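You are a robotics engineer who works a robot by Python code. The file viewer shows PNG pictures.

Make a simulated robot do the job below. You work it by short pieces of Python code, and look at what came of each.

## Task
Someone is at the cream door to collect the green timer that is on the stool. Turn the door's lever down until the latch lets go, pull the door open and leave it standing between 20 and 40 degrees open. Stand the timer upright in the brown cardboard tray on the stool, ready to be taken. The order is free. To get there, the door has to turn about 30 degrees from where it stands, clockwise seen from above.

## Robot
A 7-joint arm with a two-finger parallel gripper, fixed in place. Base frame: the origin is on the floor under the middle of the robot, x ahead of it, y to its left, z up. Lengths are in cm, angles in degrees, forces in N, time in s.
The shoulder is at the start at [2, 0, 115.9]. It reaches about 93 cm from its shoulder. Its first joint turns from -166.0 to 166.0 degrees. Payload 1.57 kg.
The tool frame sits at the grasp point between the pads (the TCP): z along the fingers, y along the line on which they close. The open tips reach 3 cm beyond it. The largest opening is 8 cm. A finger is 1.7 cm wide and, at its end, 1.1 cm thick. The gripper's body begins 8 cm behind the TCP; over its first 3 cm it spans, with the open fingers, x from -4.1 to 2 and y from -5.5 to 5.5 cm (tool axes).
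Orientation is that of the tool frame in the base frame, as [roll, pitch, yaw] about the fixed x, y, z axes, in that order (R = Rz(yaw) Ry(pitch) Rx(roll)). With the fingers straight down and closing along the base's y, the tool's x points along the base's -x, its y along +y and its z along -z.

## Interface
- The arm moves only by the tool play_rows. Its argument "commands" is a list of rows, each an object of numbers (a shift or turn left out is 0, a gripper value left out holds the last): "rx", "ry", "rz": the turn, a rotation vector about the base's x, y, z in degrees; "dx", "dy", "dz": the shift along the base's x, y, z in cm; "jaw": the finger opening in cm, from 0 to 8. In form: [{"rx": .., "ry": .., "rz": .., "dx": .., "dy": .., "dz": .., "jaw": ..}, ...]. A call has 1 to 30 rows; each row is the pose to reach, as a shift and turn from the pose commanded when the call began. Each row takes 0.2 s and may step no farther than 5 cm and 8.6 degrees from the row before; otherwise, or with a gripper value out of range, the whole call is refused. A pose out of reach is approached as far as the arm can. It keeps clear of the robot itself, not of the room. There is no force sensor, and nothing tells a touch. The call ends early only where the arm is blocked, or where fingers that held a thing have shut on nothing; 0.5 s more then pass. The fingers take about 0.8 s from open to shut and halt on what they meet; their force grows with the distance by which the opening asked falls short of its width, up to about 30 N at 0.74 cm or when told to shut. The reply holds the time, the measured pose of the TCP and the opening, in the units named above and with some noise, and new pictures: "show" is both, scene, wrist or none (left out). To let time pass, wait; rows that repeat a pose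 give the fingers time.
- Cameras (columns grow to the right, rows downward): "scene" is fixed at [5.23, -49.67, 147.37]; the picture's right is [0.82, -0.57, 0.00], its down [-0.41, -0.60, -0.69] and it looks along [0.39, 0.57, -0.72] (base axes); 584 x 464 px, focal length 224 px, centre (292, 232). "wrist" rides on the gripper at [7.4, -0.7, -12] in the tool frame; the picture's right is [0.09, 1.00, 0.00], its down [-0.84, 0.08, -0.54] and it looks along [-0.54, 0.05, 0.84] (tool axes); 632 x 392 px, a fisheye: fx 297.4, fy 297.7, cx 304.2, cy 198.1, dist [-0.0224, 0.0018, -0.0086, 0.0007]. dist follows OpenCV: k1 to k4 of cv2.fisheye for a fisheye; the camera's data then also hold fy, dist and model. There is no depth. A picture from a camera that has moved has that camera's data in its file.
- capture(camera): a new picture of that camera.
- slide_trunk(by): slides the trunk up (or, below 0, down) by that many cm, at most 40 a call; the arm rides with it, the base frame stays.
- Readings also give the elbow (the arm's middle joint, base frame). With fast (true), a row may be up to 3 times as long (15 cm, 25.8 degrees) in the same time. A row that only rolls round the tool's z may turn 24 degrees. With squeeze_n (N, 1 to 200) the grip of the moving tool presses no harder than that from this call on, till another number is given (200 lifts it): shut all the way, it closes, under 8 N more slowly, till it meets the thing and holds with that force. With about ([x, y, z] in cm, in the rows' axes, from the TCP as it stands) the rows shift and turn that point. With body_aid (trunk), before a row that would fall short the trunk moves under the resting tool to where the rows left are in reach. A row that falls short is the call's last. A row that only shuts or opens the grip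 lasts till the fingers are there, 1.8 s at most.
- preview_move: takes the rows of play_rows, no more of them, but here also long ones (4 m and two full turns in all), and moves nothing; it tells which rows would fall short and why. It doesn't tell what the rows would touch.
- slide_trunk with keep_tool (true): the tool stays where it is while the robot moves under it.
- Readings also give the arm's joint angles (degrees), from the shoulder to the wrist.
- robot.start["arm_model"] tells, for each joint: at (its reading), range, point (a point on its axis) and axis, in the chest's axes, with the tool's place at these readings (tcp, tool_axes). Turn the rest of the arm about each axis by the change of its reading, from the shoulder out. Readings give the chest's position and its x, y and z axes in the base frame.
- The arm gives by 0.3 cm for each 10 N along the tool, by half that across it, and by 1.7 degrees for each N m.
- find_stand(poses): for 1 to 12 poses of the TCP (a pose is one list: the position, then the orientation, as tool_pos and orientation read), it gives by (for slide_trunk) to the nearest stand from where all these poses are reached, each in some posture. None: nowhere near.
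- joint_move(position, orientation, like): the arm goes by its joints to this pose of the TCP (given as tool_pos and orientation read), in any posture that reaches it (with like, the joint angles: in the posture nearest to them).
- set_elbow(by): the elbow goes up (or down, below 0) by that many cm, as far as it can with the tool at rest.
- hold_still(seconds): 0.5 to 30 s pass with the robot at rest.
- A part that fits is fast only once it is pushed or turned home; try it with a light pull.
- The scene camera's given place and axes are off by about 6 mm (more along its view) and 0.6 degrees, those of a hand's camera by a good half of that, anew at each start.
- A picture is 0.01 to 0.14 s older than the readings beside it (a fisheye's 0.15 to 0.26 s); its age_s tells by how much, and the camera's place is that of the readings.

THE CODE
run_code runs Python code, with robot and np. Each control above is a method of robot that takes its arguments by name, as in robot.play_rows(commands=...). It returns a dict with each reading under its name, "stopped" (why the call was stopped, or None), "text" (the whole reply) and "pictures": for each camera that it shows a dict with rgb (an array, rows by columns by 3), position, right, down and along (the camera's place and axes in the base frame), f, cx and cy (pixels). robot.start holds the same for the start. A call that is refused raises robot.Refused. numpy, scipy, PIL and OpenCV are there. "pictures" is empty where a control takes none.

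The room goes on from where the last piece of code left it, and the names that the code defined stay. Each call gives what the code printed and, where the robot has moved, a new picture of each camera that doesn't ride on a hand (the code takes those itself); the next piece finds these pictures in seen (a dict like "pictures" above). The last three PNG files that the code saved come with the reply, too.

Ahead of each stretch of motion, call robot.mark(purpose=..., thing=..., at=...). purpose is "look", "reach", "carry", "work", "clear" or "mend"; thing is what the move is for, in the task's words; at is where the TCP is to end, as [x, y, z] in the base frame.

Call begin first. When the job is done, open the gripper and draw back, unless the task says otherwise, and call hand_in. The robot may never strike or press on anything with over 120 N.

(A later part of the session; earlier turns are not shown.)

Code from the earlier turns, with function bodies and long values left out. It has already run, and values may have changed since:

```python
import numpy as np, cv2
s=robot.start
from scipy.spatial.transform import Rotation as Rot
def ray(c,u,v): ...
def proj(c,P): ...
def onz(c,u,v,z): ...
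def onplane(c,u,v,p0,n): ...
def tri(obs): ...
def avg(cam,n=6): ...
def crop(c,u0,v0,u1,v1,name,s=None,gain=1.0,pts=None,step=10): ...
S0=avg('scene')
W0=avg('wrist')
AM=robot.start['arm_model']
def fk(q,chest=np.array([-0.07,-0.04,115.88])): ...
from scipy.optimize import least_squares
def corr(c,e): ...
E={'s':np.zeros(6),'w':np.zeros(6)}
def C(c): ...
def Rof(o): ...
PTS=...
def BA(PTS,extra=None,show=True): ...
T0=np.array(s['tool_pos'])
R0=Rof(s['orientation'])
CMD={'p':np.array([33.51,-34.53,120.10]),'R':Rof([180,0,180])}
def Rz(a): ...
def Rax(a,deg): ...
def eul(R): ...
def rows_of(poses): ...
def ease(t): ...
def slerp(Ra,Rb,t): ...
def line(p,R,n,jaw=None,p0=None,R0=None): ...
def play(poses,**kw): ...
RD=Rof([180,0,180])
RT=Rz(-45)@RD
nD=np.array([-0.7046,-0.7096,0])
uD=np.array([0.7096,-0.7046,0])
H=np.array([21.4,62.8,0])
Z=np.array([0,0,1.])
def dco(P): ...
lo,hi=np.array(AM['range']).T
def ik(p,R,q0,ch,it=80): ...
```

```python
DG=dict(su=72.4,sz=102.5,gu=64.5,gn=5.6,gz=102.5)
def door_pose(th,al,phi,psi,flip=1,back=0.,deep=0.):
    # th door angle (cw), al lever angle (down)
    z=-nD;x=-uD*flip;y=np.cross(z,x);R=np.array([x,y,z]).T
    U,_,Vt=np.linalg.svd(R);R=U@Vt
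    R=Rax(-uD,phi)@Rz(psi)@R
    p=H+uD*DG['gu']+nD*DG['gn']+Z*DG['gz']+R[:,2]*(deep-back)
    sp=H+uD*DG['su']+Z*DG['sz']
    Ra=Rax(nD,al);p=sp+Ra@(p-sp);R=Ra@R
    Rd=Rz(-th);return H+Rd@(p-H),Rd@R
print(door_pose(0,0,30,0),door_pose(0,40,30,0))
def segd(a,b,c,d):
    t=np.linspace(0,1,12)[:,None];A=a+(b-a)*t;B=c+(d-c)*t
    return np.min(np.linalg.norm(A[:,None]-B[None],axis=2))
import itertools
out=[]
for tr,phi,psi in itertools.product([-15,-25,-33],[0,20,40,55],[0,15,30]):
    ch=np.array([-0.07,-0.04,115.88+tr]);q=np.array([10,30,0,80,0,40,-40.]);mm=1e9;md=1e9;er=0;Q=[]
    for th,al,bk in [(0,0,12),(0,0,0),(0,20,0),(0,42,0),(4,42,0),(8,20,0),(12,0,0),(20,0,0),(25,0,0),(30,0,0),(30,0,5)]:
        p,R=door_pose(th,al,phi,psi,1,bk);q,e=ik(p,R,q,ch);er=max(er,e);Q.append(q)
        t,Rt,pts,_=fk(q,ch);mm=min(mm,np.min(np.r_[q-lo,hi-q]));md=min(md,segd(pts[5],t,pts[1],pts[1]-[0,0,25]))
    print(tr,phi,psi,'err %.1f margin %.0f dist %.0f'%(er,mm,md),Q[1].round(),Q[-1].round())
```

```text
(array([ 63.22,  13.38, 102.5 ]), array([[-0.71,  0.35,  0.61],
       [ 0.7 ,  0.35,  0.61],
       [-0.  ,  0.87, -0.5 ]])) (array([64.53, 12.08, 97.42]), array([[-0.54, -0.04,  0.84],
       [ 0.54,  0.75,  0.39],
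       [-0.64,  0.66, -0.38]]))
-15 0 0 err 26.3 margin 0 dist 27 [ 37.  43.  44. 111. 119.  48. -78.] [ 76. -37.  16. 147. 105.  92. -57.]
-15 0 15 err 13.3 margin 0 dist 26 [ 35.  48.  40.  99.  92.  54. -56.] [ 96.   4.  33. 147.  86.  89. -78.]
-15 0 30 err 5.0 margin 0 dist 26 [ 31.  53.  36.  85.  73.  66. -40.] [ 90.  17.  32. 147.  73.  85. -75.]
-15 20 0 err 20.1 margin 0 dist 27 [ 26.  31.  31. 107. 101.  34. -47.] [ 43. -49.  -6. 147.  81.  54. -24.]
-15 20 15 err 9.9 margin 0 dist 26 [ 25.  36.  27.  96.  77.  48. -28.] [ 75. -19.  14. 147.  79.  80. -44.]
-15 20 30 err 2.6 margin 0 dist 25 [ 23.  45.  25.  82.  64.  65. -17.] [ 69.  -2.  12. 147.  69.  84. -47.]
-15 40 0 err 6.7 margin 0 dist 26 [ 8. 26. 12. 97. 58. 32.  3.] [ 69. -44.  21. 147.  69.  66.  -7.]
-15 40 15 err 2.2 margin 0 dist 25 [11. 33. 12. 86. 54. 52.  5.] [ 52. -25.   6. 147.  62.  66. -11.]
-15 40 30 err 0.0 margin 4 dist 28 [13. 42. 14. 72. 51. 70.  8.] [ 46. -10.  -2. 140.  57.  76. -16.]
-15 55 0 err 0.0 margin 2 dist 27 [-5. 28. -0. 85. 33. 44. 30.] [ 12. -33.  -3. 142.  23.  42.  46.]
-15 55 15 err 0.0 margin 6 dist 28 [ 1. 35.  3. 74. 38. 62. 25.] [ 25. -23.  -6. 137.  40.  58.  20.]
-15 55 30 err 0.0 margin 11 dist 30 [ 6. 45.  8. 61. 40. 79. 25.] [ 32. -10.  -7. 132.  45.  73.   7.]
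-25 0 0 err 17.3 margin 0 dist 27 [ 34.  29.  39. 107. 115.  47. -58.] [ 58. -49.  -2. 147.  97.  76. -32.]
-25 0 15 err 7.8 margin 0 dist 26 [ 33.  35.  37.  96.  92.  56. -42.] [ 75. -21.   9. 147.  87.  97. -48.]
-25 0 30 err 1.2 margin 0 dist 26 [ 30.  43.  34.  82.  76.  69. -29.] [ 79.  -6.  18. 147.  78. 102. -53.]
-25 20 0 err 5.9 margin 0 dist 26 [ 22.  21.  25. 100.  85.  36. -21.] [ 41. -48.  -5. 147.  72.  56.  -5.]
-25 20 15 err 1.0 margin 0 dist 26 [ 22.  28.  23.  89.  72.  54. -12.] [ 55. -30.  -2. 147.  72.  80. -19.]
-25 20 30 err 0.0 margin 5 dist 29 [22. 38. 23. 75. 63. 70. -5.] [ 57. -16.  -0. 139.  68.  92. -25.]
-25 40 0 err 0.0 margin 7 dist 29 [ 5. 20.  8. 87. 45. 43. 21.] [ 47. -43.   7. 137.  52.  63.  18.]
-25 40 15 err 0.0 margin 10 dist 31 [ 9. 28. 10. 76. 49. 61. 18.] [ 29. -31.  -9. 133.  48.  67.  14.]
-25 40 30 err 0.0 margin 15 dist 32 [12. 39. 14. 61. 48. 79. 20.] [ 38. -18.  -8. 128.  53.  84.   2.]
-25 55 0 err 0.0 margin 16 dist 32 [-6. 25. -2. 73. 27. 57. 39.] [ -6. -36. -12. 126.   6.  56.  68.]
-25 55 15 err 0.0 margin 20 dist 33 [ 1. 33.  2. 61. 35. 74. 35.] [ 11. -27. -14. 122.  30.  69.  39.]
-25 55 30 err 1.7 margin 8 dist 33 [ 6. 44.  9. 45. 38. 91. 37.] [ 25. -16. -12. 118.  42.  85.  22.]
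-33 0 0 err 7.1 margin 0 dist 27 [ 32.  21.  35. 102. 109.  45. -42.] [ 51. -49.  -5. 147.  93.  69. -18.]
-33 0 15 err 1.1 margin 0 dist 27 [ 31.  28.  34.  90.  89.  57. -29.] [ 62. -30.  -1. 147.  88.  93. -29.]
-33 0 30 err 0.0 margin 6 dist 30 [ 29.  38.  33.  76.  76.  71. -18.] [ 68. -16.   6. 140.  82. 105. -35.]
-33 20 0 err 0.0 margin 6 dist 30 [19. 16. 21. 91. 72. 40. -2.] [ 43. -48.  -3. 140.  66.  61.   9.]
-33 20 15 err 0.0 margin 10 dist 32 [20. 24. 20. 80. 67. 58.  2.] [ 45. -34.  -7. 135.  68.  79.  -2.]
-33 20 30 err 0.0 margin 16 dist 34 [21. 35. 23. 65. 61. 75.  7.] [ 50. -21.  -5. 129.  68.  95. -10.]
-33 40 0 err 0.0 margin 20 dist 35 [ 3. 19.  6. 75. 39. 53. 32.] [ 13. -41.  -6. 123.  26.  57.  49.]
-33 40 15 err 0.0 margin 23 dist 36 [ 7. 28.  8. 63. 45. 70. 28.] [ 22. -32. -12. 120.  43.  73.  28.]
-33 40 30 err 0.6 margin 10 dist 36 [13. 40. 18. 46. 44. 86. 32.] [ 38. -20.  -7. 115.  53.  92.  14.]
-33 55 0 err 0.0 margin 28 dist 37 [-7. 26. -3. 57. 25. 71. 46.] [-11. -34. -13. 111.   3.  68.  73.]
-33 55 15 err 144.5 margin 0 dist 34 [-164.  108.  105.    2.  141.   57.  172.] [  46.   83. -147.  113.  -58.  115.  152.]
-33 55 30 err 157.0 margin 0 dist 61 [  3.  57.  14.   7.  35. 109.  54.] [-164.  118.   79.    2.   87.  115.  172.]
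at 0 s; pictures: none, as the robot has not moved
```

```python
robot.mark(purpose='reach',thing='green timer',at=[40,-35,52])
r=robot.slide_trunk(by=-31)
print(r['text'])
CMD['p']=CMD['p']+[0,0,-31]
W1=avg('wrist');S1=avg('scene')
print(S1['position'],W1['position'])
crop(W1,0,0,632,392,'a.png',s=2,gain=1.5,step=50)
```

```text
time_s: 4.2
tool_pos: [33.59, -34.6, 89.23]
orientation: [-179.8, 0.0, 180.0]
finger_gap: 8.01
joint angles: [49.8, 16.1, 2.8, 91.1, -0.8, 72.8, -46.8]
elbow: [10.75, -10.09, 118.66]
trunk travel left (down, up): [-2.9, 45.1]
chest position: [0.12, -0.1, 84.91]
chest axes: [[1.0, 0.0, 0.0], [0.0, 1.0, 0.0], [0.0, 0.0, 1.0]]
[  5.23 -49.67 147.37] [ 26.36 -35.12 101.34]
a.png origin 0 0 scale 2
at 4 s; pictures: scene, a.png
```

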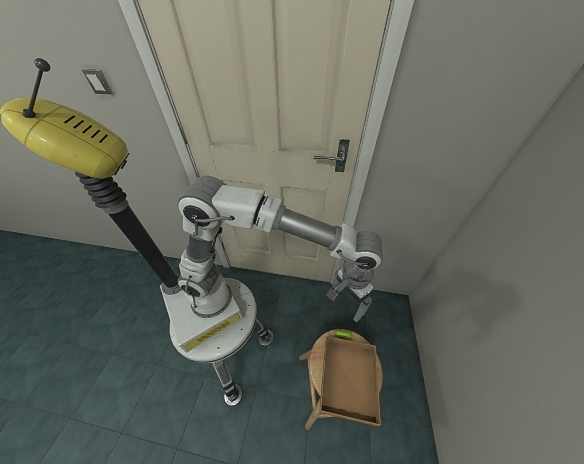

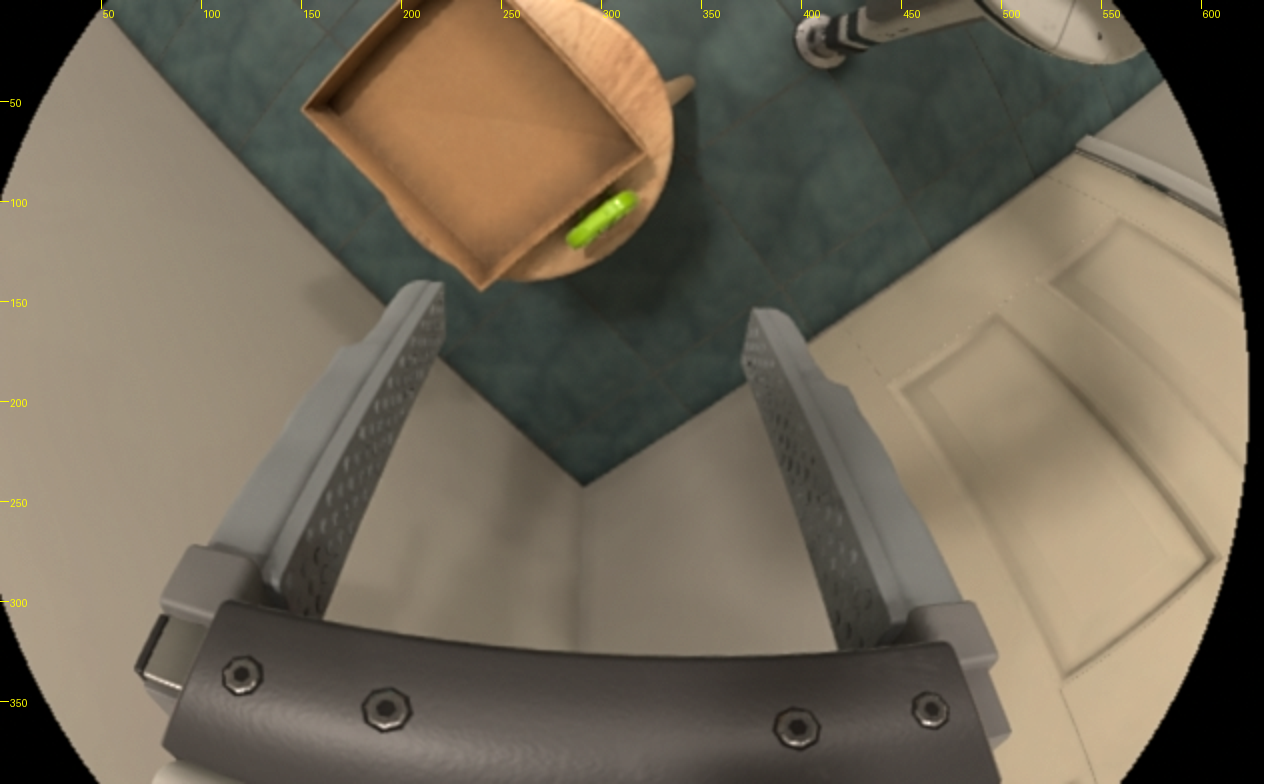

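```python
crop(W1,140,0,360,160,'a.png',s=6,gain=1.5)
crop(W1,265,65,340,140,'b.png',gain=1.5)
crop(W1,400,40,632,350,'c.png',s=4,gain=1.6)
```

```text
a.png origin 140 0 scale 6
b.png origin 265 65 scale 13
c.png origin 400 40 scale 4
at 4 s; pictures: a.png, b.png, c.png
```

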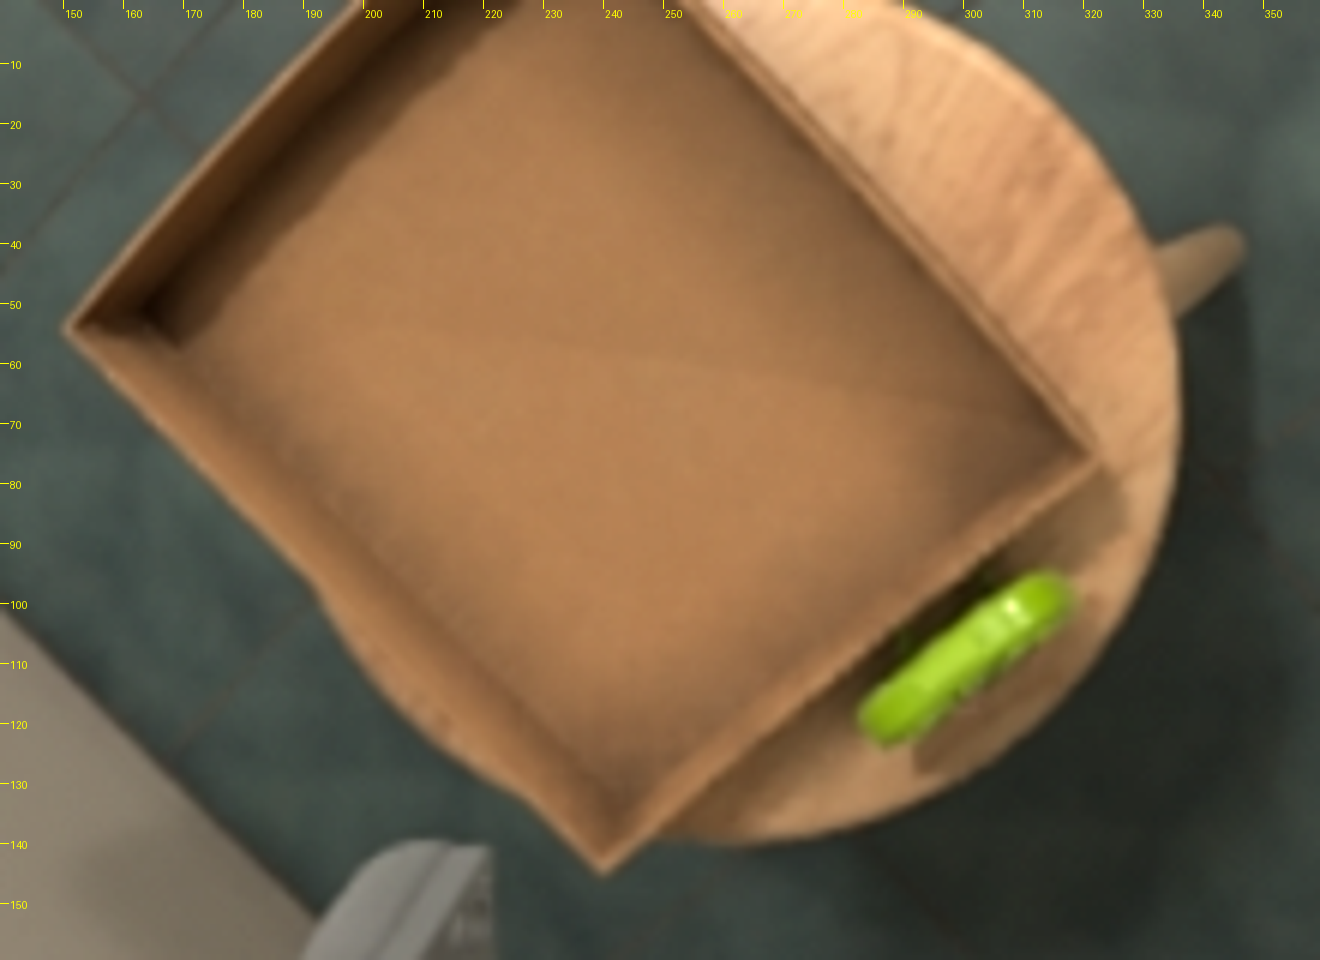

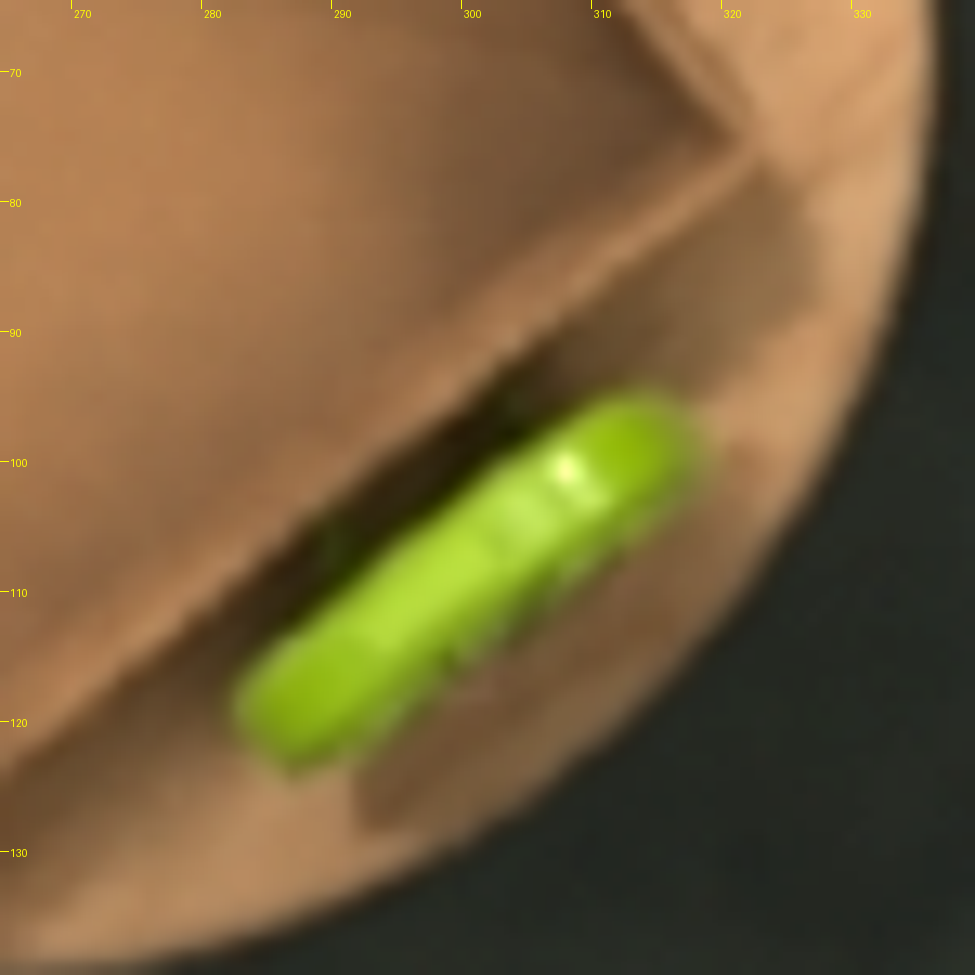

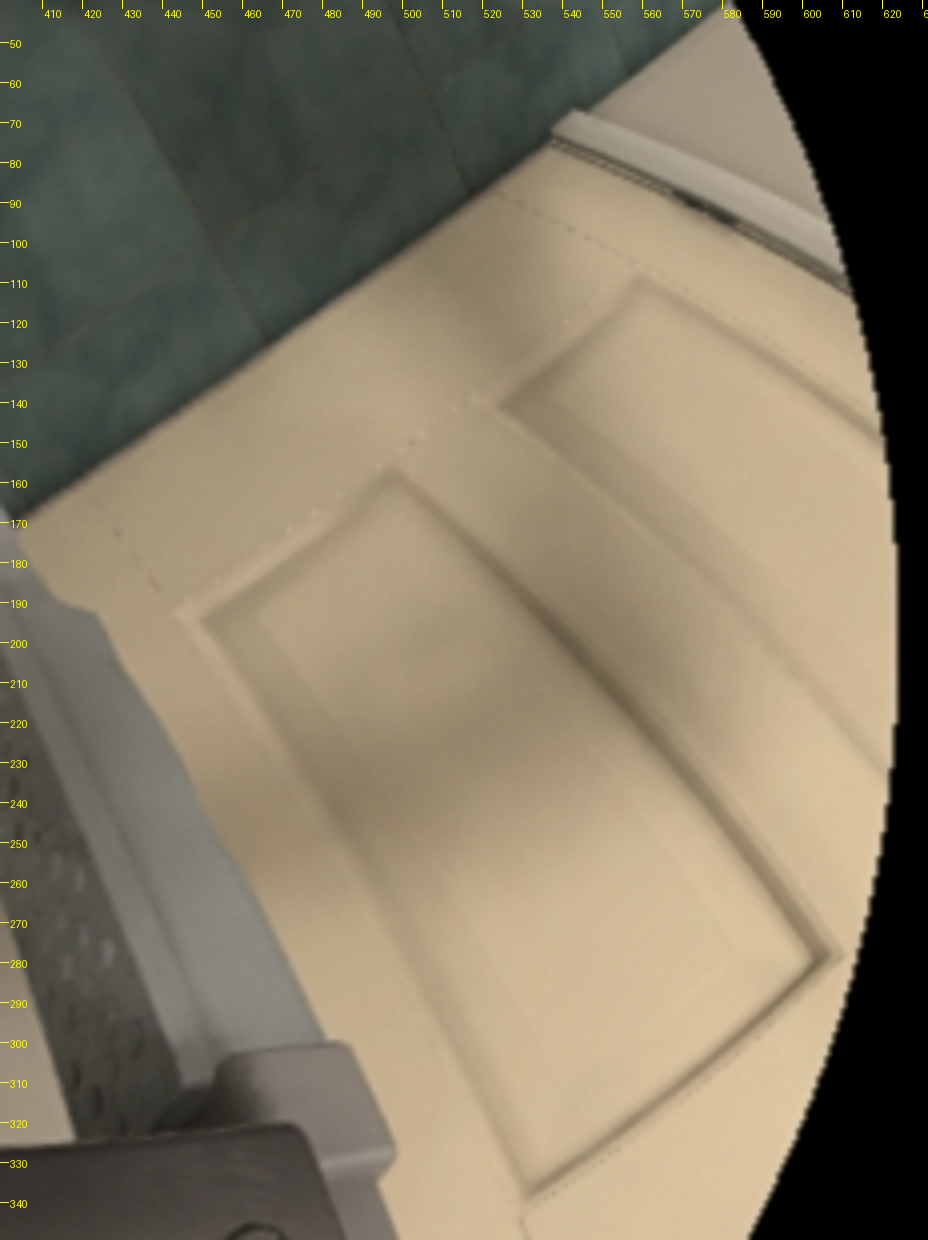

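```python
PTS['timer']['o'].append((W1,300,108.5,1))
PTS['trayA']['o'].append((W1,323.5,76.3,.7))
PTS['trayB']['o'].append((W1,240,145.7,.5))
PTS['trayC']['o'].append((W1,149.5,54.3,.5))
PTS['corner']['o'].append((W1,291.3,243,.7))
PTS['pan2']['o'].append((W1,443,192,.8))
PTS['hb']=dict(o=[(W0,499.5,61,.7),(W1,537,74.5,.7)],z=(0.3,.4))
PTS['pan3']=dict(o=[(W0,543,199,.8),(W1,606.5,278.5,.8),(S0,281,187.3,1)])
PTS['traybotC']=dict(o=[(W0,210,40.5,1),(W1,164,52,1),(S0,375,420.5,1)])
X=BA(PTS)
for uv in [(283.7,121.5),(317,96.5),(297,104.5),(303,113.7)]: print(onz(C(W1),*uv,X['timer'][2]-.5))
```

```text
cost 11.412527256519482 {'s': array([ 0.22, -0.13, -1.03, -0.07, -0.5 ,  0.39]), 'w': array([ 0.1 , -0.09,  0.22, -0.22,  0.22,  0.22])}
timer [ 40.23 -34.2   52.1 ] [0.64 0.32 1.94] [(-0.2, 0.5), (0.2, -0.5), (-0.0, 0.5)]
trayA [ 34.06 -31.02  52.67] [0.43 0.33 1.56] [(-0.0, -0.2), (0.8, 0.2), (-0.6, -0.2)]
trayB [ 48.28 -44.67  51.02] [0.56 0.35 1.  ] [(0.3, -0.2), (0.5, 0.2), (-0.2, -0.1)]
trayC [ 30.85 -62.18  50.66] [0.35 0.44 0.71] [(0.3, -0.0), (0.2, -0.2), (0.0, 0.0)]
corner [116.35 -32.06  -0.  ] [0.65 0.56 0.1 ] [(-1.0, 0.3), (-0.6, 0.6), (0.0, 0.0)]
foot [17.73 -0.02  2.03] [0.51 0.58 0.97] [(0.4, 0.3), (0.3, -0.1)]
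tip [ 59.93  15.34 102.89] [1.75 2.44 1.52] [(-0.1, 0.2), (0.0, 0.1)]
elbow [ 67.32   6.87 103.52] [4.56 4.51 3.24] [(-0.2, 0.2), (-0.0, 0.3)]
key [71.35 10.66 97.87] [3.68 3.64 2.82] [(0.0, -0.0), (-0.0, -0.0)]
plBL [69.16 11.27 95.2 ] [3.79 3.98 3.24] [(0.1, -0.2), (-0.0, -0.1)]
plTL [ 68.24  10.38 110.01] [2.65 2.75 1.53] [(0.5, -0.3), (0.3, -0.7)]
pan1 [29.54 52.01 84.27] [0.55 2.65 1.59] [(-0.0, 0.1), (0.0, 0.0)]
pan2 [70.06 15.96 23.58] [1.11 1.23 2.02] [(-0.4, 0.5), (0.0, 0.1), (0.0, 0.3)]
hb [21.14 63.52  0.29] [0.62 0.8  0.4 ] [(-0.0, -0.1), (0.0, 0.1)]
pan3 [53.32 31.64 81.94] [0.52 0.78 0.53] [(-0.2, -0.4), (-0.2, 0.2), (-0.5, -0.8)]
traybotC [ 30.94 -60.74  47.46] [0.39 0.49 1.01] [(0.5, 0.3), (-0.3, 0.1), (-0.4, 0.3)]
[ 42.88 -36.82  51.6 ]
[ 37.88 -31.54  51.6 ]
[ 39.61 -34.77  51.6 ]
[ 41.18 -33.6   51.6 ]
at 4 s; pictures: none, as the robot has not moved
```

```python
RT=Rz(-46)@RD
robot.mark(purpose='reach',thing='green timer',at=[40.3,-34.2,52])
r=play(line([40.3,-34.2,63],RT,11,jaw=4.4))
W2=avg('wrist')
crop(W2,0,0,632,392,'a.png',s=2,gain=1.5,step=50)
crop(W2,230,30,380,180,'b.png',gain=1.6)
```

```text
time_s: 6.8
tool_pos: [40.33, -34.19, 63.13]
orientation: [-180.0, 0.1, 134.2]
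finger_gap: 4.39
joint angles: [37.8, 42.5, -5.5, 97.3, 5.9, 40.5, -0.5]
elbow: [23.16, -16.51, 109.45]
joints allow a turn about the tool's z of: [210.0, -220.0]
trunk travel left (down, up): [-2.9, 45.1]
chest position: [0.12, -0.1, 84.95]
chest axes: [[1.0, 0.0, 0.0], [0.0, 1.0, 0.0], [0.0, 0.0, 1.0]]
err [0.03 0.01 0.13] [-0.07 -0.07  0.2 ]
a.png origin 0 0 scale 2
b.png origin 230 30 scale 6
at 7 s; pictures: scene, a.png, b.png
```

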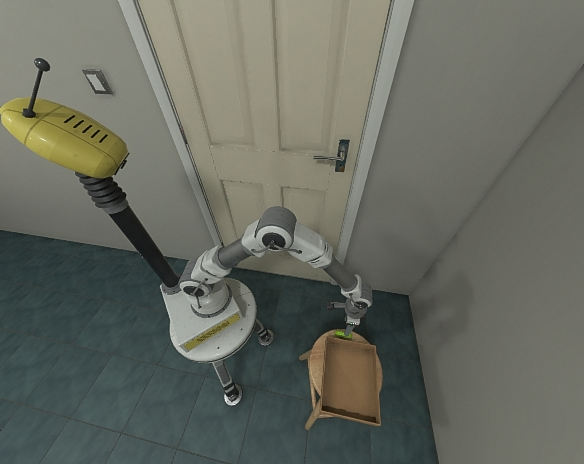

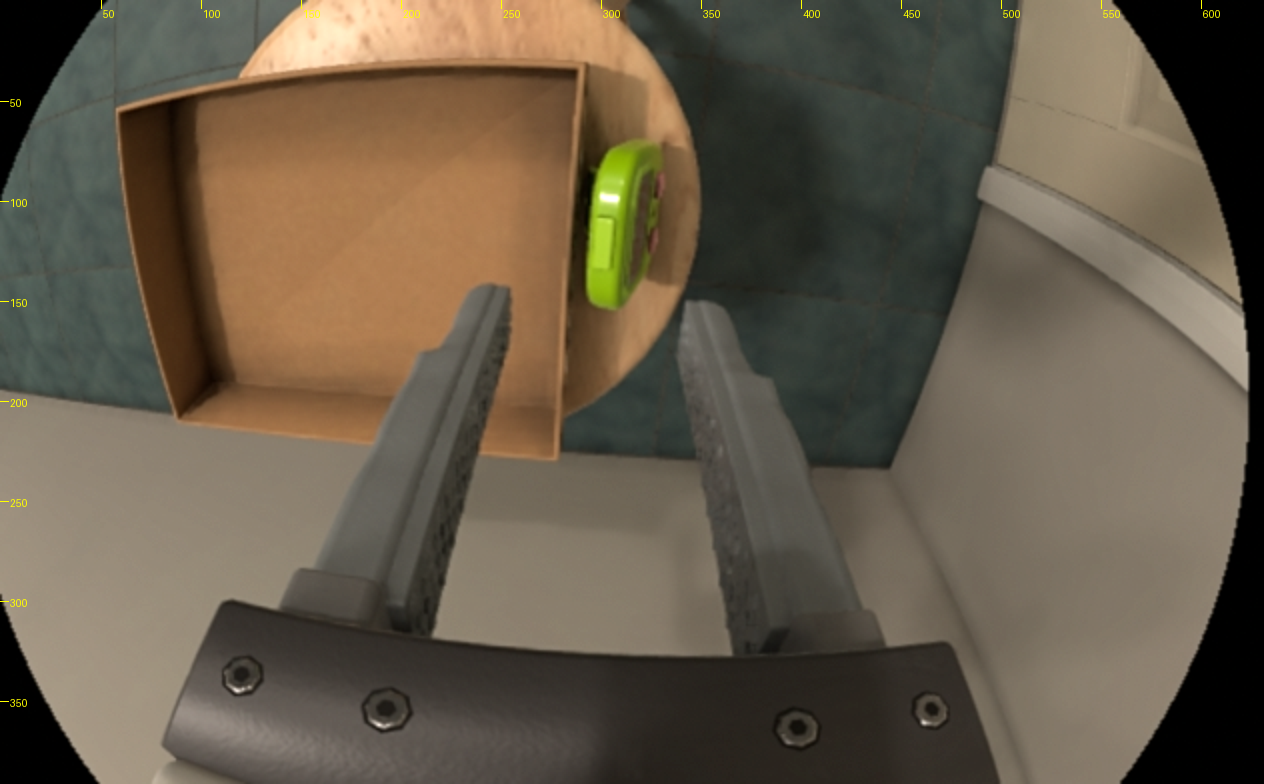

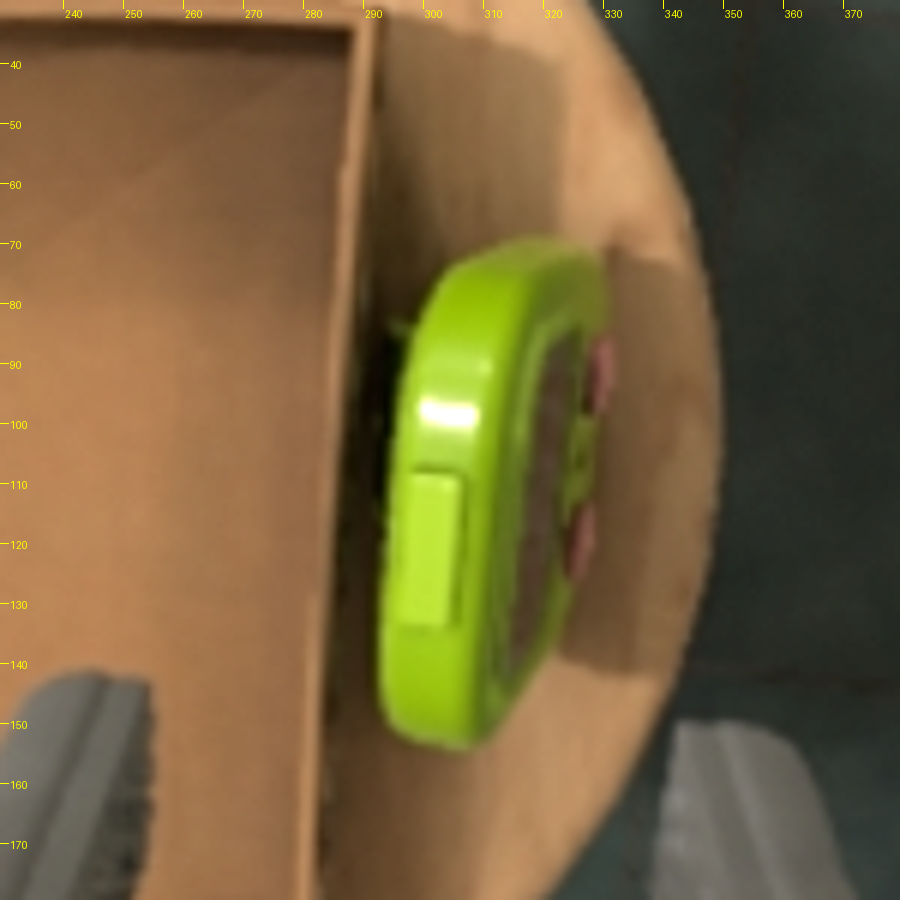

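```python
crop(W2,45,15,305,245,'a.png',s=5,gain=1.6)
crop(W2,270,60,350,165,'b.png',s=11,gain=2.2,step=5)
S2=avg('scene',10)
crop(S1,322,320,366,352,'c.png',s=24,gain=1.5,step=2)
```

```text
a.png origin 45 15 scale 5
b.png origin 270 60 scale 11
c.png origin 322 320 scale 24
at 7 s; pictures: a.png, b.png, c.png
```

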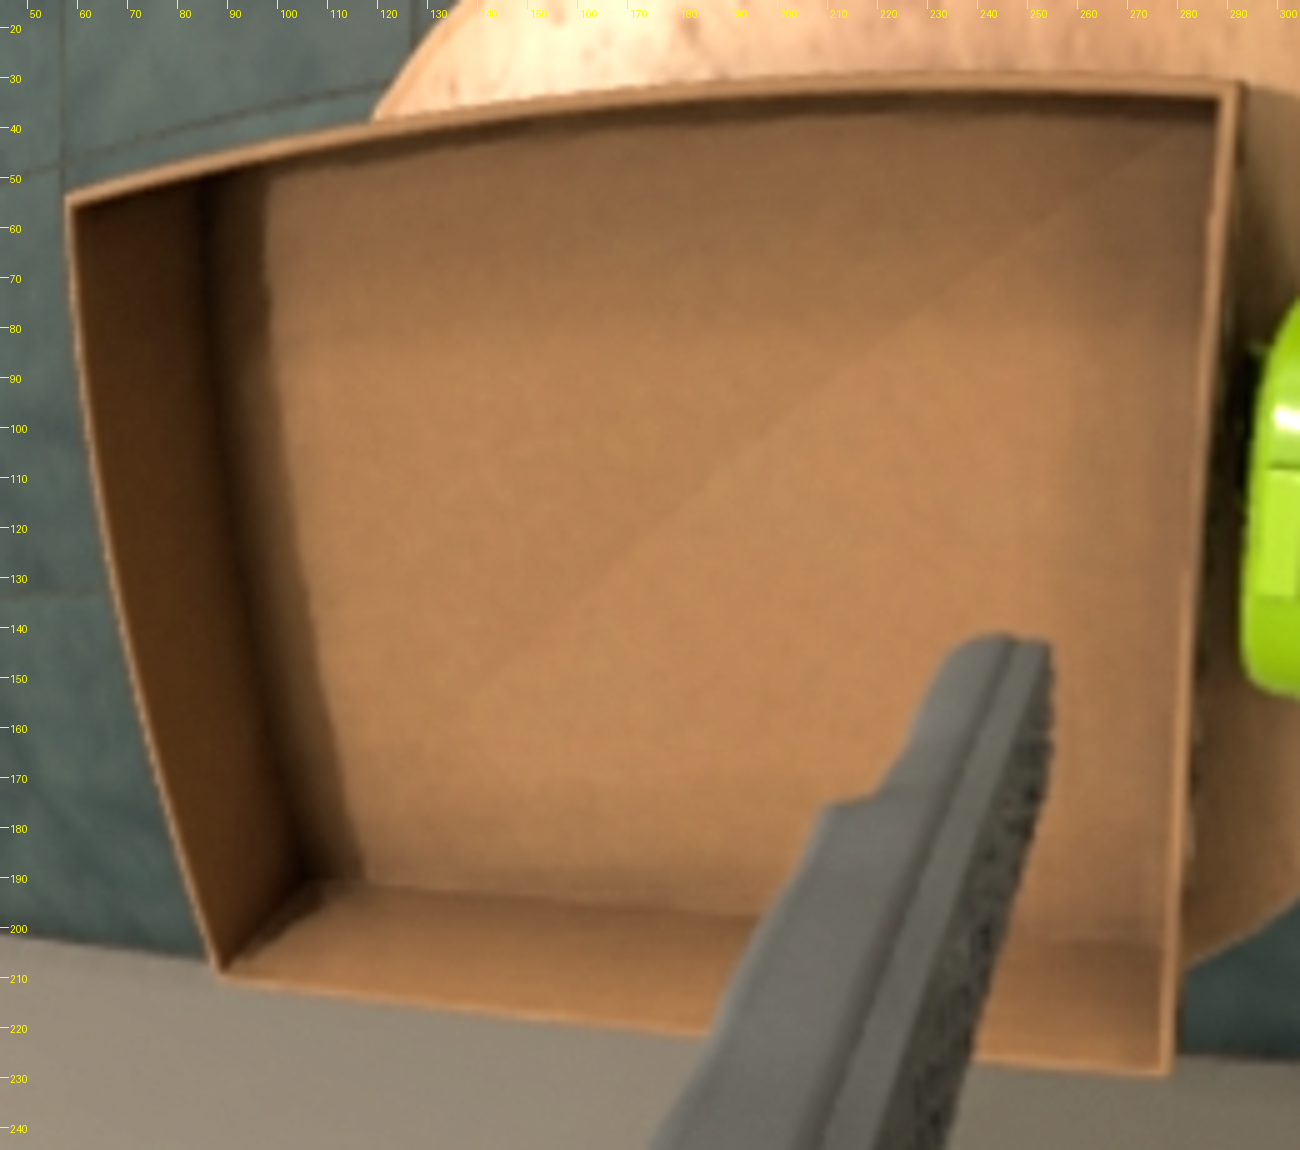

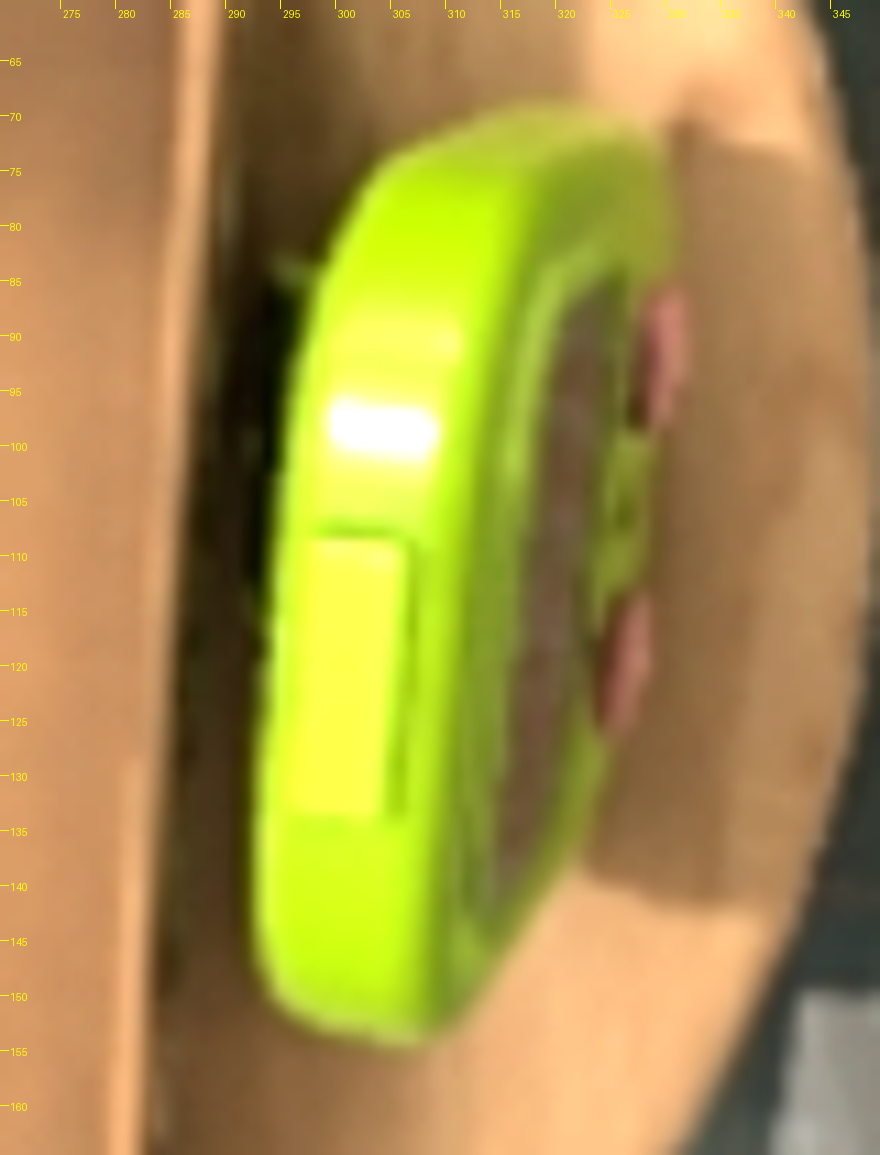

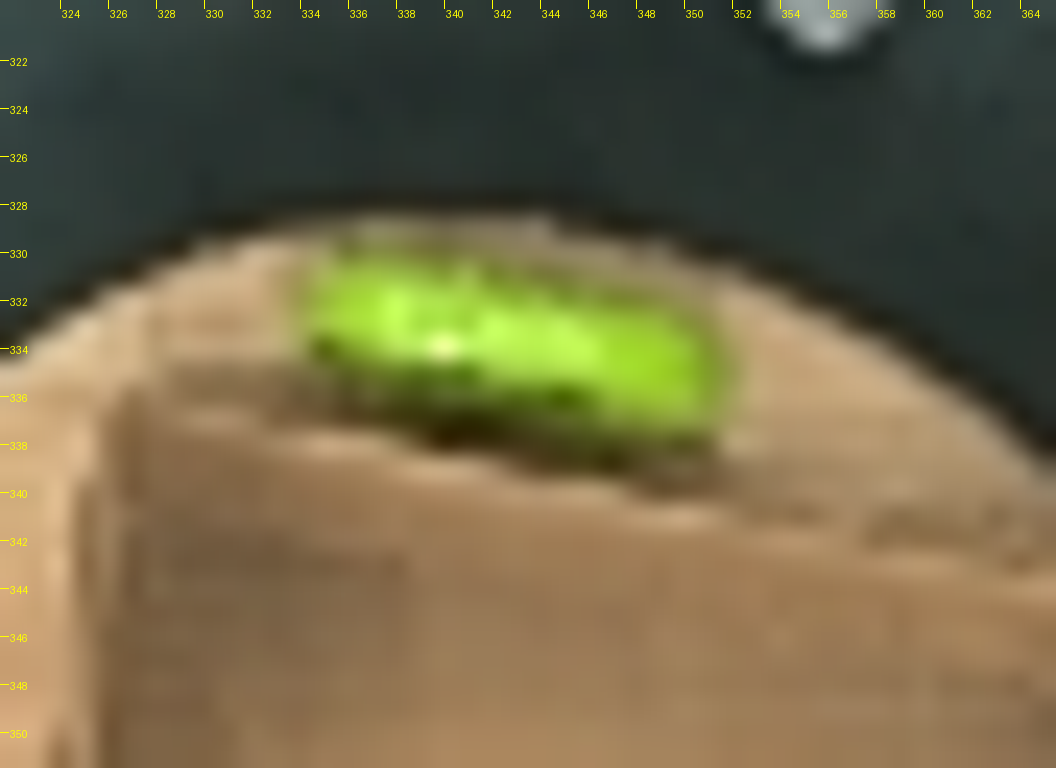

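```python
PTS.pop('timer',None)
PTS['trayA']['o'].append((W2,293,30.3,.6))
PTS['trayB']['o'].append((W2,278.7,229.8,.6))
PTS['trayC']['o'].append((W2,87.5,210.3,.6))
PTS['trayD']=dict(o=[(W2,57.3,53.7,.6),(S0,320,410.8,.7)])
PTS['corner']['o'].append((W2,444.7,233.7,.8))
PTS['traybotC']['o'].append((W2,106,190,1.2))
def ex(P,x): return [(P['trayA'][2]-P[k][2])/.05 for k in('trayB','trayC','trayD')]
X=BA(PTS,ex)
def gmask(c,box):
    im=c['rgb'].astype(float);s=6
    u0,v0,u1,v1=box
    im=cv2.resize(im[v0:v1,u0:u1],None,fx=s,fy=s,interpolation=cv2.INTER_CUBIC)
    m=((im[...,1]-im[...,0]*0.98)>0)&(im[...,1]-im[...,2]>35)
    cs,_=cv2.findContours(m.astype(np.uint8),cv2.RETR_EXTERNAL,cv2.CHAIN_APPROX_NONE)
    k=max(cs,key=cv2.contourArea)[:,0,:]
    return (k+.5)/s-.5+[u0,v0]
def projN(c,P):
    q=P-c['position'];x,y,z=q@c['right'],q@c['down'],q@c['along']
    if c.get('model')=='fisheye':
        r=np.hypot(x,y); t=np.arctan2(r,z);k=c['dist']
        td=t*(1+k[0]*t**2+k[1]*t**4+k[2]*t**6+k[3]*t**8)
        return np.c_[c['cx']+c['f']*td*x/r,c['cy']+c['fy']*td*y/r]
    return np.c_[c['cx']+c['f']*x/z,c['cy']+c['f']*y/z]
sil=[(W2,gmask(W2,(285,60,340,160))),(W1,gmask(W1,(275,88,325,130))),(W0,gmask(W0,(283,62,320,95))),(S1,gmask(S1,(328,325,358,343)))]
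def slab(p):
    x,y,z,yaw,lean,w,h,t,rc=p;L=[]
    for sx in(1,-1):
        for sz in(1,-1):
            for a in np.linspace(0,np.pi/2,9):
                for ty,ins in((t/2,.25),(t/2-.25,0),(-t/2,.25),(-t/2+.25,0)):
                    L.append([sx*(w/2-rc+(rc-ins)*np.cos(a)),ty,sz*(h/2-rc+(rc-ins)*np.sin(a))])
    return np.array(L)@(Rz(yaw)@Rax([1,0,0],lean)).T+[x,y,z]
dirs=np.array([[np.cos(a),np.sin(a)] for a in np.linspace(0,2*np.pi,36,endpoint=False)])
def rs(p):
    P=slab(p);return np.concatenate([(projN(C(c),P)@dirs.T).max(0)-(k@dirs.T).max(0) for c,k in sil])
so=least_squares(rs,[40.5,-34,49.5,-46,10,7,6.5,1.7,1.5]);print(so.x,np.sqrt(np.mean(so.fun**2)),np.sqrt(np.diag(np.linalg.inv(so.jac.T@so.jac))));TM=so.x
P=slab(TM);print(P.min(0),P.max(0))
edge=[(W2,[(349.5,100),(342,142),(321,178),(281,208),(326,31),(339,58),(119,38),(135,16)]),(W1,[(336.3,68),(330,100),(310,124),(280,137.5),(260,140),(326,32),(300,5),(200,110),(220,129)]),(W0,[(325,55),(275,102.5),(285,7),(230,78),(310,90)]),(S0,[(340,328.5),(382,375),(360,334.5),(320,336)])]
def rc(p): return [ (np.hypot(*(onz(C(c),u,v,p[2])[:2]-p[:2]))-p[3])/np.linalg.norm(c['position']-p[:3])*c['f'] for c,l in edge for u,v in l]
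so=least_squares(rc,[34,-43,46,15.]);print('stool',so.x,so.fun)
crop(C(W2),270,60,350,165,'b.png',s=9,gain=1.7,step=5,pts=list(P))
```

```text
cost 26.5281018467571 {'s': array([ 0.2 , -0.12, -0.67, -0.02, -0.39,  0.29]), 'w': array([ 0.35,  0.16,  0.74, -0.26,  0.24,  0.11])}
trayA [ 35.12 -30.37  49.85] [0.13 0.12 0.33] [(-0.2, -0.1), (1.7, 1.3), (0.3, 0.8), (-0.7, 0.0)]
trayB [ 49.14 -44.62  49.86] [0.12 0.14 0.34] [(0.6, 0.1), (0.1, 0.4), (-0.6, -0.4), (0.5, -0.4)]
trayC [ 31.33 -62.14  49.85] [0.16 0.19 0.33] [(0.2, 0.2), (0.1, -0.6), (0.2, -0.7), (0.6, 0.7)]
corner [116.96 -31.97   0.01] [0.47 0.37 0.1 ] [(-0.9, 0.2), (-1.1, 0.9), (-0.7, 0.5), (0.4, -1.5)]
foot [18.24  0.08  1.97] [0.37 0.46 0.96] [(0.4, 0.2), (0.3, -0.1)]
tip [ 60.39  15.77 102.53] [1.62 2.33 1.45] [(-0.1, 0.2), (0.0, 0.1)]
elbow [ 67.57   7.06 103.35] [4.36 4.34 3.11] [(-0.2, 0.3), (-0.0, 0.4)]
key [71.46 10.69 97.82] [3.41 3.42 2.64] [(-0.0, 0.0), (0.0, 0.0)]
plBL [69.31 11.33 95.14] [3.54 3.76 3.06] [(0.1, -0.2), (-0.0, -0.1)]
plTL [ 68.84  10.94 109.62] [2.53 2.67 1.49] [(0.4, -0.3), (0.2, -0.7)]
pan1 [29.89 52.42 83.84] [0.47 2.49 1.51] [(0.0, 0.0), (0.0, 0.0)]
pan2 [70.46 16.19 23.39] [1.03 1.16 2.01] [(-0.6, 0.5), (-0.0, 0.1), (-0.1, 0.4)]
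hb [21.53 63.42  0.29] [0.49 0.65 0.4 ] [(-0.1, -0.2), (0.1, 0.1)]
pan3 [53.69 31.96 81.62] [0.45 0.73 0.51] [(-0.1, -0.4), (-0.2, 0.2), (-0.5, -0.9)]
traybotC [ 31.54 -60.81  46.13] [0.19 0.26 0.46] [(0.5, 0.1), (0.4, -0.2), (-0.4, 0.7), (0.1, 0.7)]
trayD [ 17.4  -47.85  49.83] [0.22 0.19 0.34] [(-0.3, 0.0), (0.0, -0.6)]
[ 41.51 -33.76  49.42 -45.18  15.57   6.69   6.23   1.55   1.59] 0.509036399613033 [0.05 0.03 0.2  0.55 0.99 0.12 0.77 0.08 0.52]
[ 38.46 -36.82  46.28] [ 44.55 -30.71  52.56]
stool [ 35.58 -42.35  44.52  14.51] [ 0.1  -0.14 -0.07 -0.22 -1.3  -2.27 -0.19 -0.3   0.75  2.22  1.67 -0.12
 -0.23  0.13  1.13 -0.57  0.04  0.23  0.51  0.38  0.75  1.71  0.21 -0.18
  0.43  0.29]
b.png origin 270 60 scale 9
at 7 s; pictures: b.png
```

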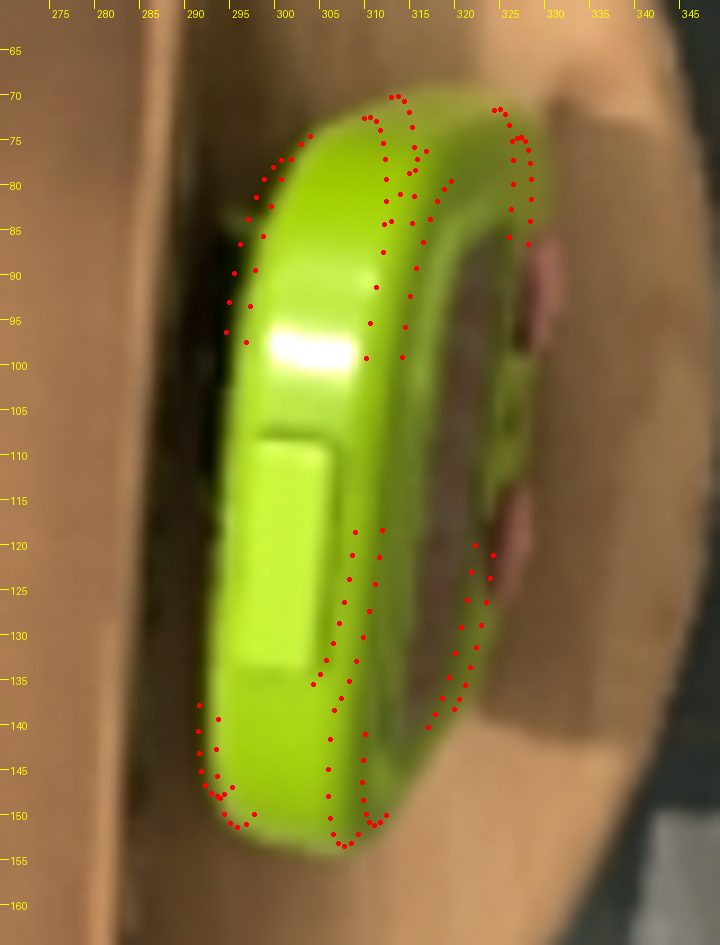

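```python
def trap(n,k=3):
    v=np.array([min(1,(i+.7)/k,(n-i-.3)/k) for i in range(n)]);return np.cumsum(v)/v.sum()
def tline(p,R,n,jaw=None,k=3):
    return [(CMD['p']+(np.array(p)-CMD['p'])*t,slerp(CMD['R'],R,t),jaw) for t in trap(n,k)]
RT=Rz(-135.3)@RD
robot.mark(purpose='reach',thing='green timer',at=[41.5,-33.8,50.3])
r=play(tline([41.5,-33.75,57.5],RT,13,jaw=8))
W3=avg('wrist');T3=np.array(r['tool_pos']);R3=Rof(r['orientation'])
crop(W3,0,0,632,392,'a.png',s=2,gain=1.5,step=50)
crop(W3,205,50,395,200,'b.png',s=7,gain=1.6)
```

```text
time_s: 9.7
tool_pos: [41.68, -33.59, 57.65]
orientation: [-179.9, -0.2, 44.7]
finger_gap: 8.01
joint angles: [22.7, 52.3, -24.9, 95.5, 31.9, 39.6, 71.1]
elbow: [29.77, -13.1, 104.21]
joints allow a turn about the tool's z of: [120.0, -310.0]
trunk travel left (down, up): [-2.9, 45.1]
chest position: [0.12, -0.1, 84.95]
chest axes: [[1.0, 0.0, 0.0], [0.0, 1.0, 0.0], [0.0, 0.0, 1.0]]
err [0.18 0.16 0.15] [ 0.21 -0.07  0.  ]
a.png origin 0 0 scale 2
b.png origin 205 50 scale 7
at 10 s; pictures: scene, a.png, b.png
```

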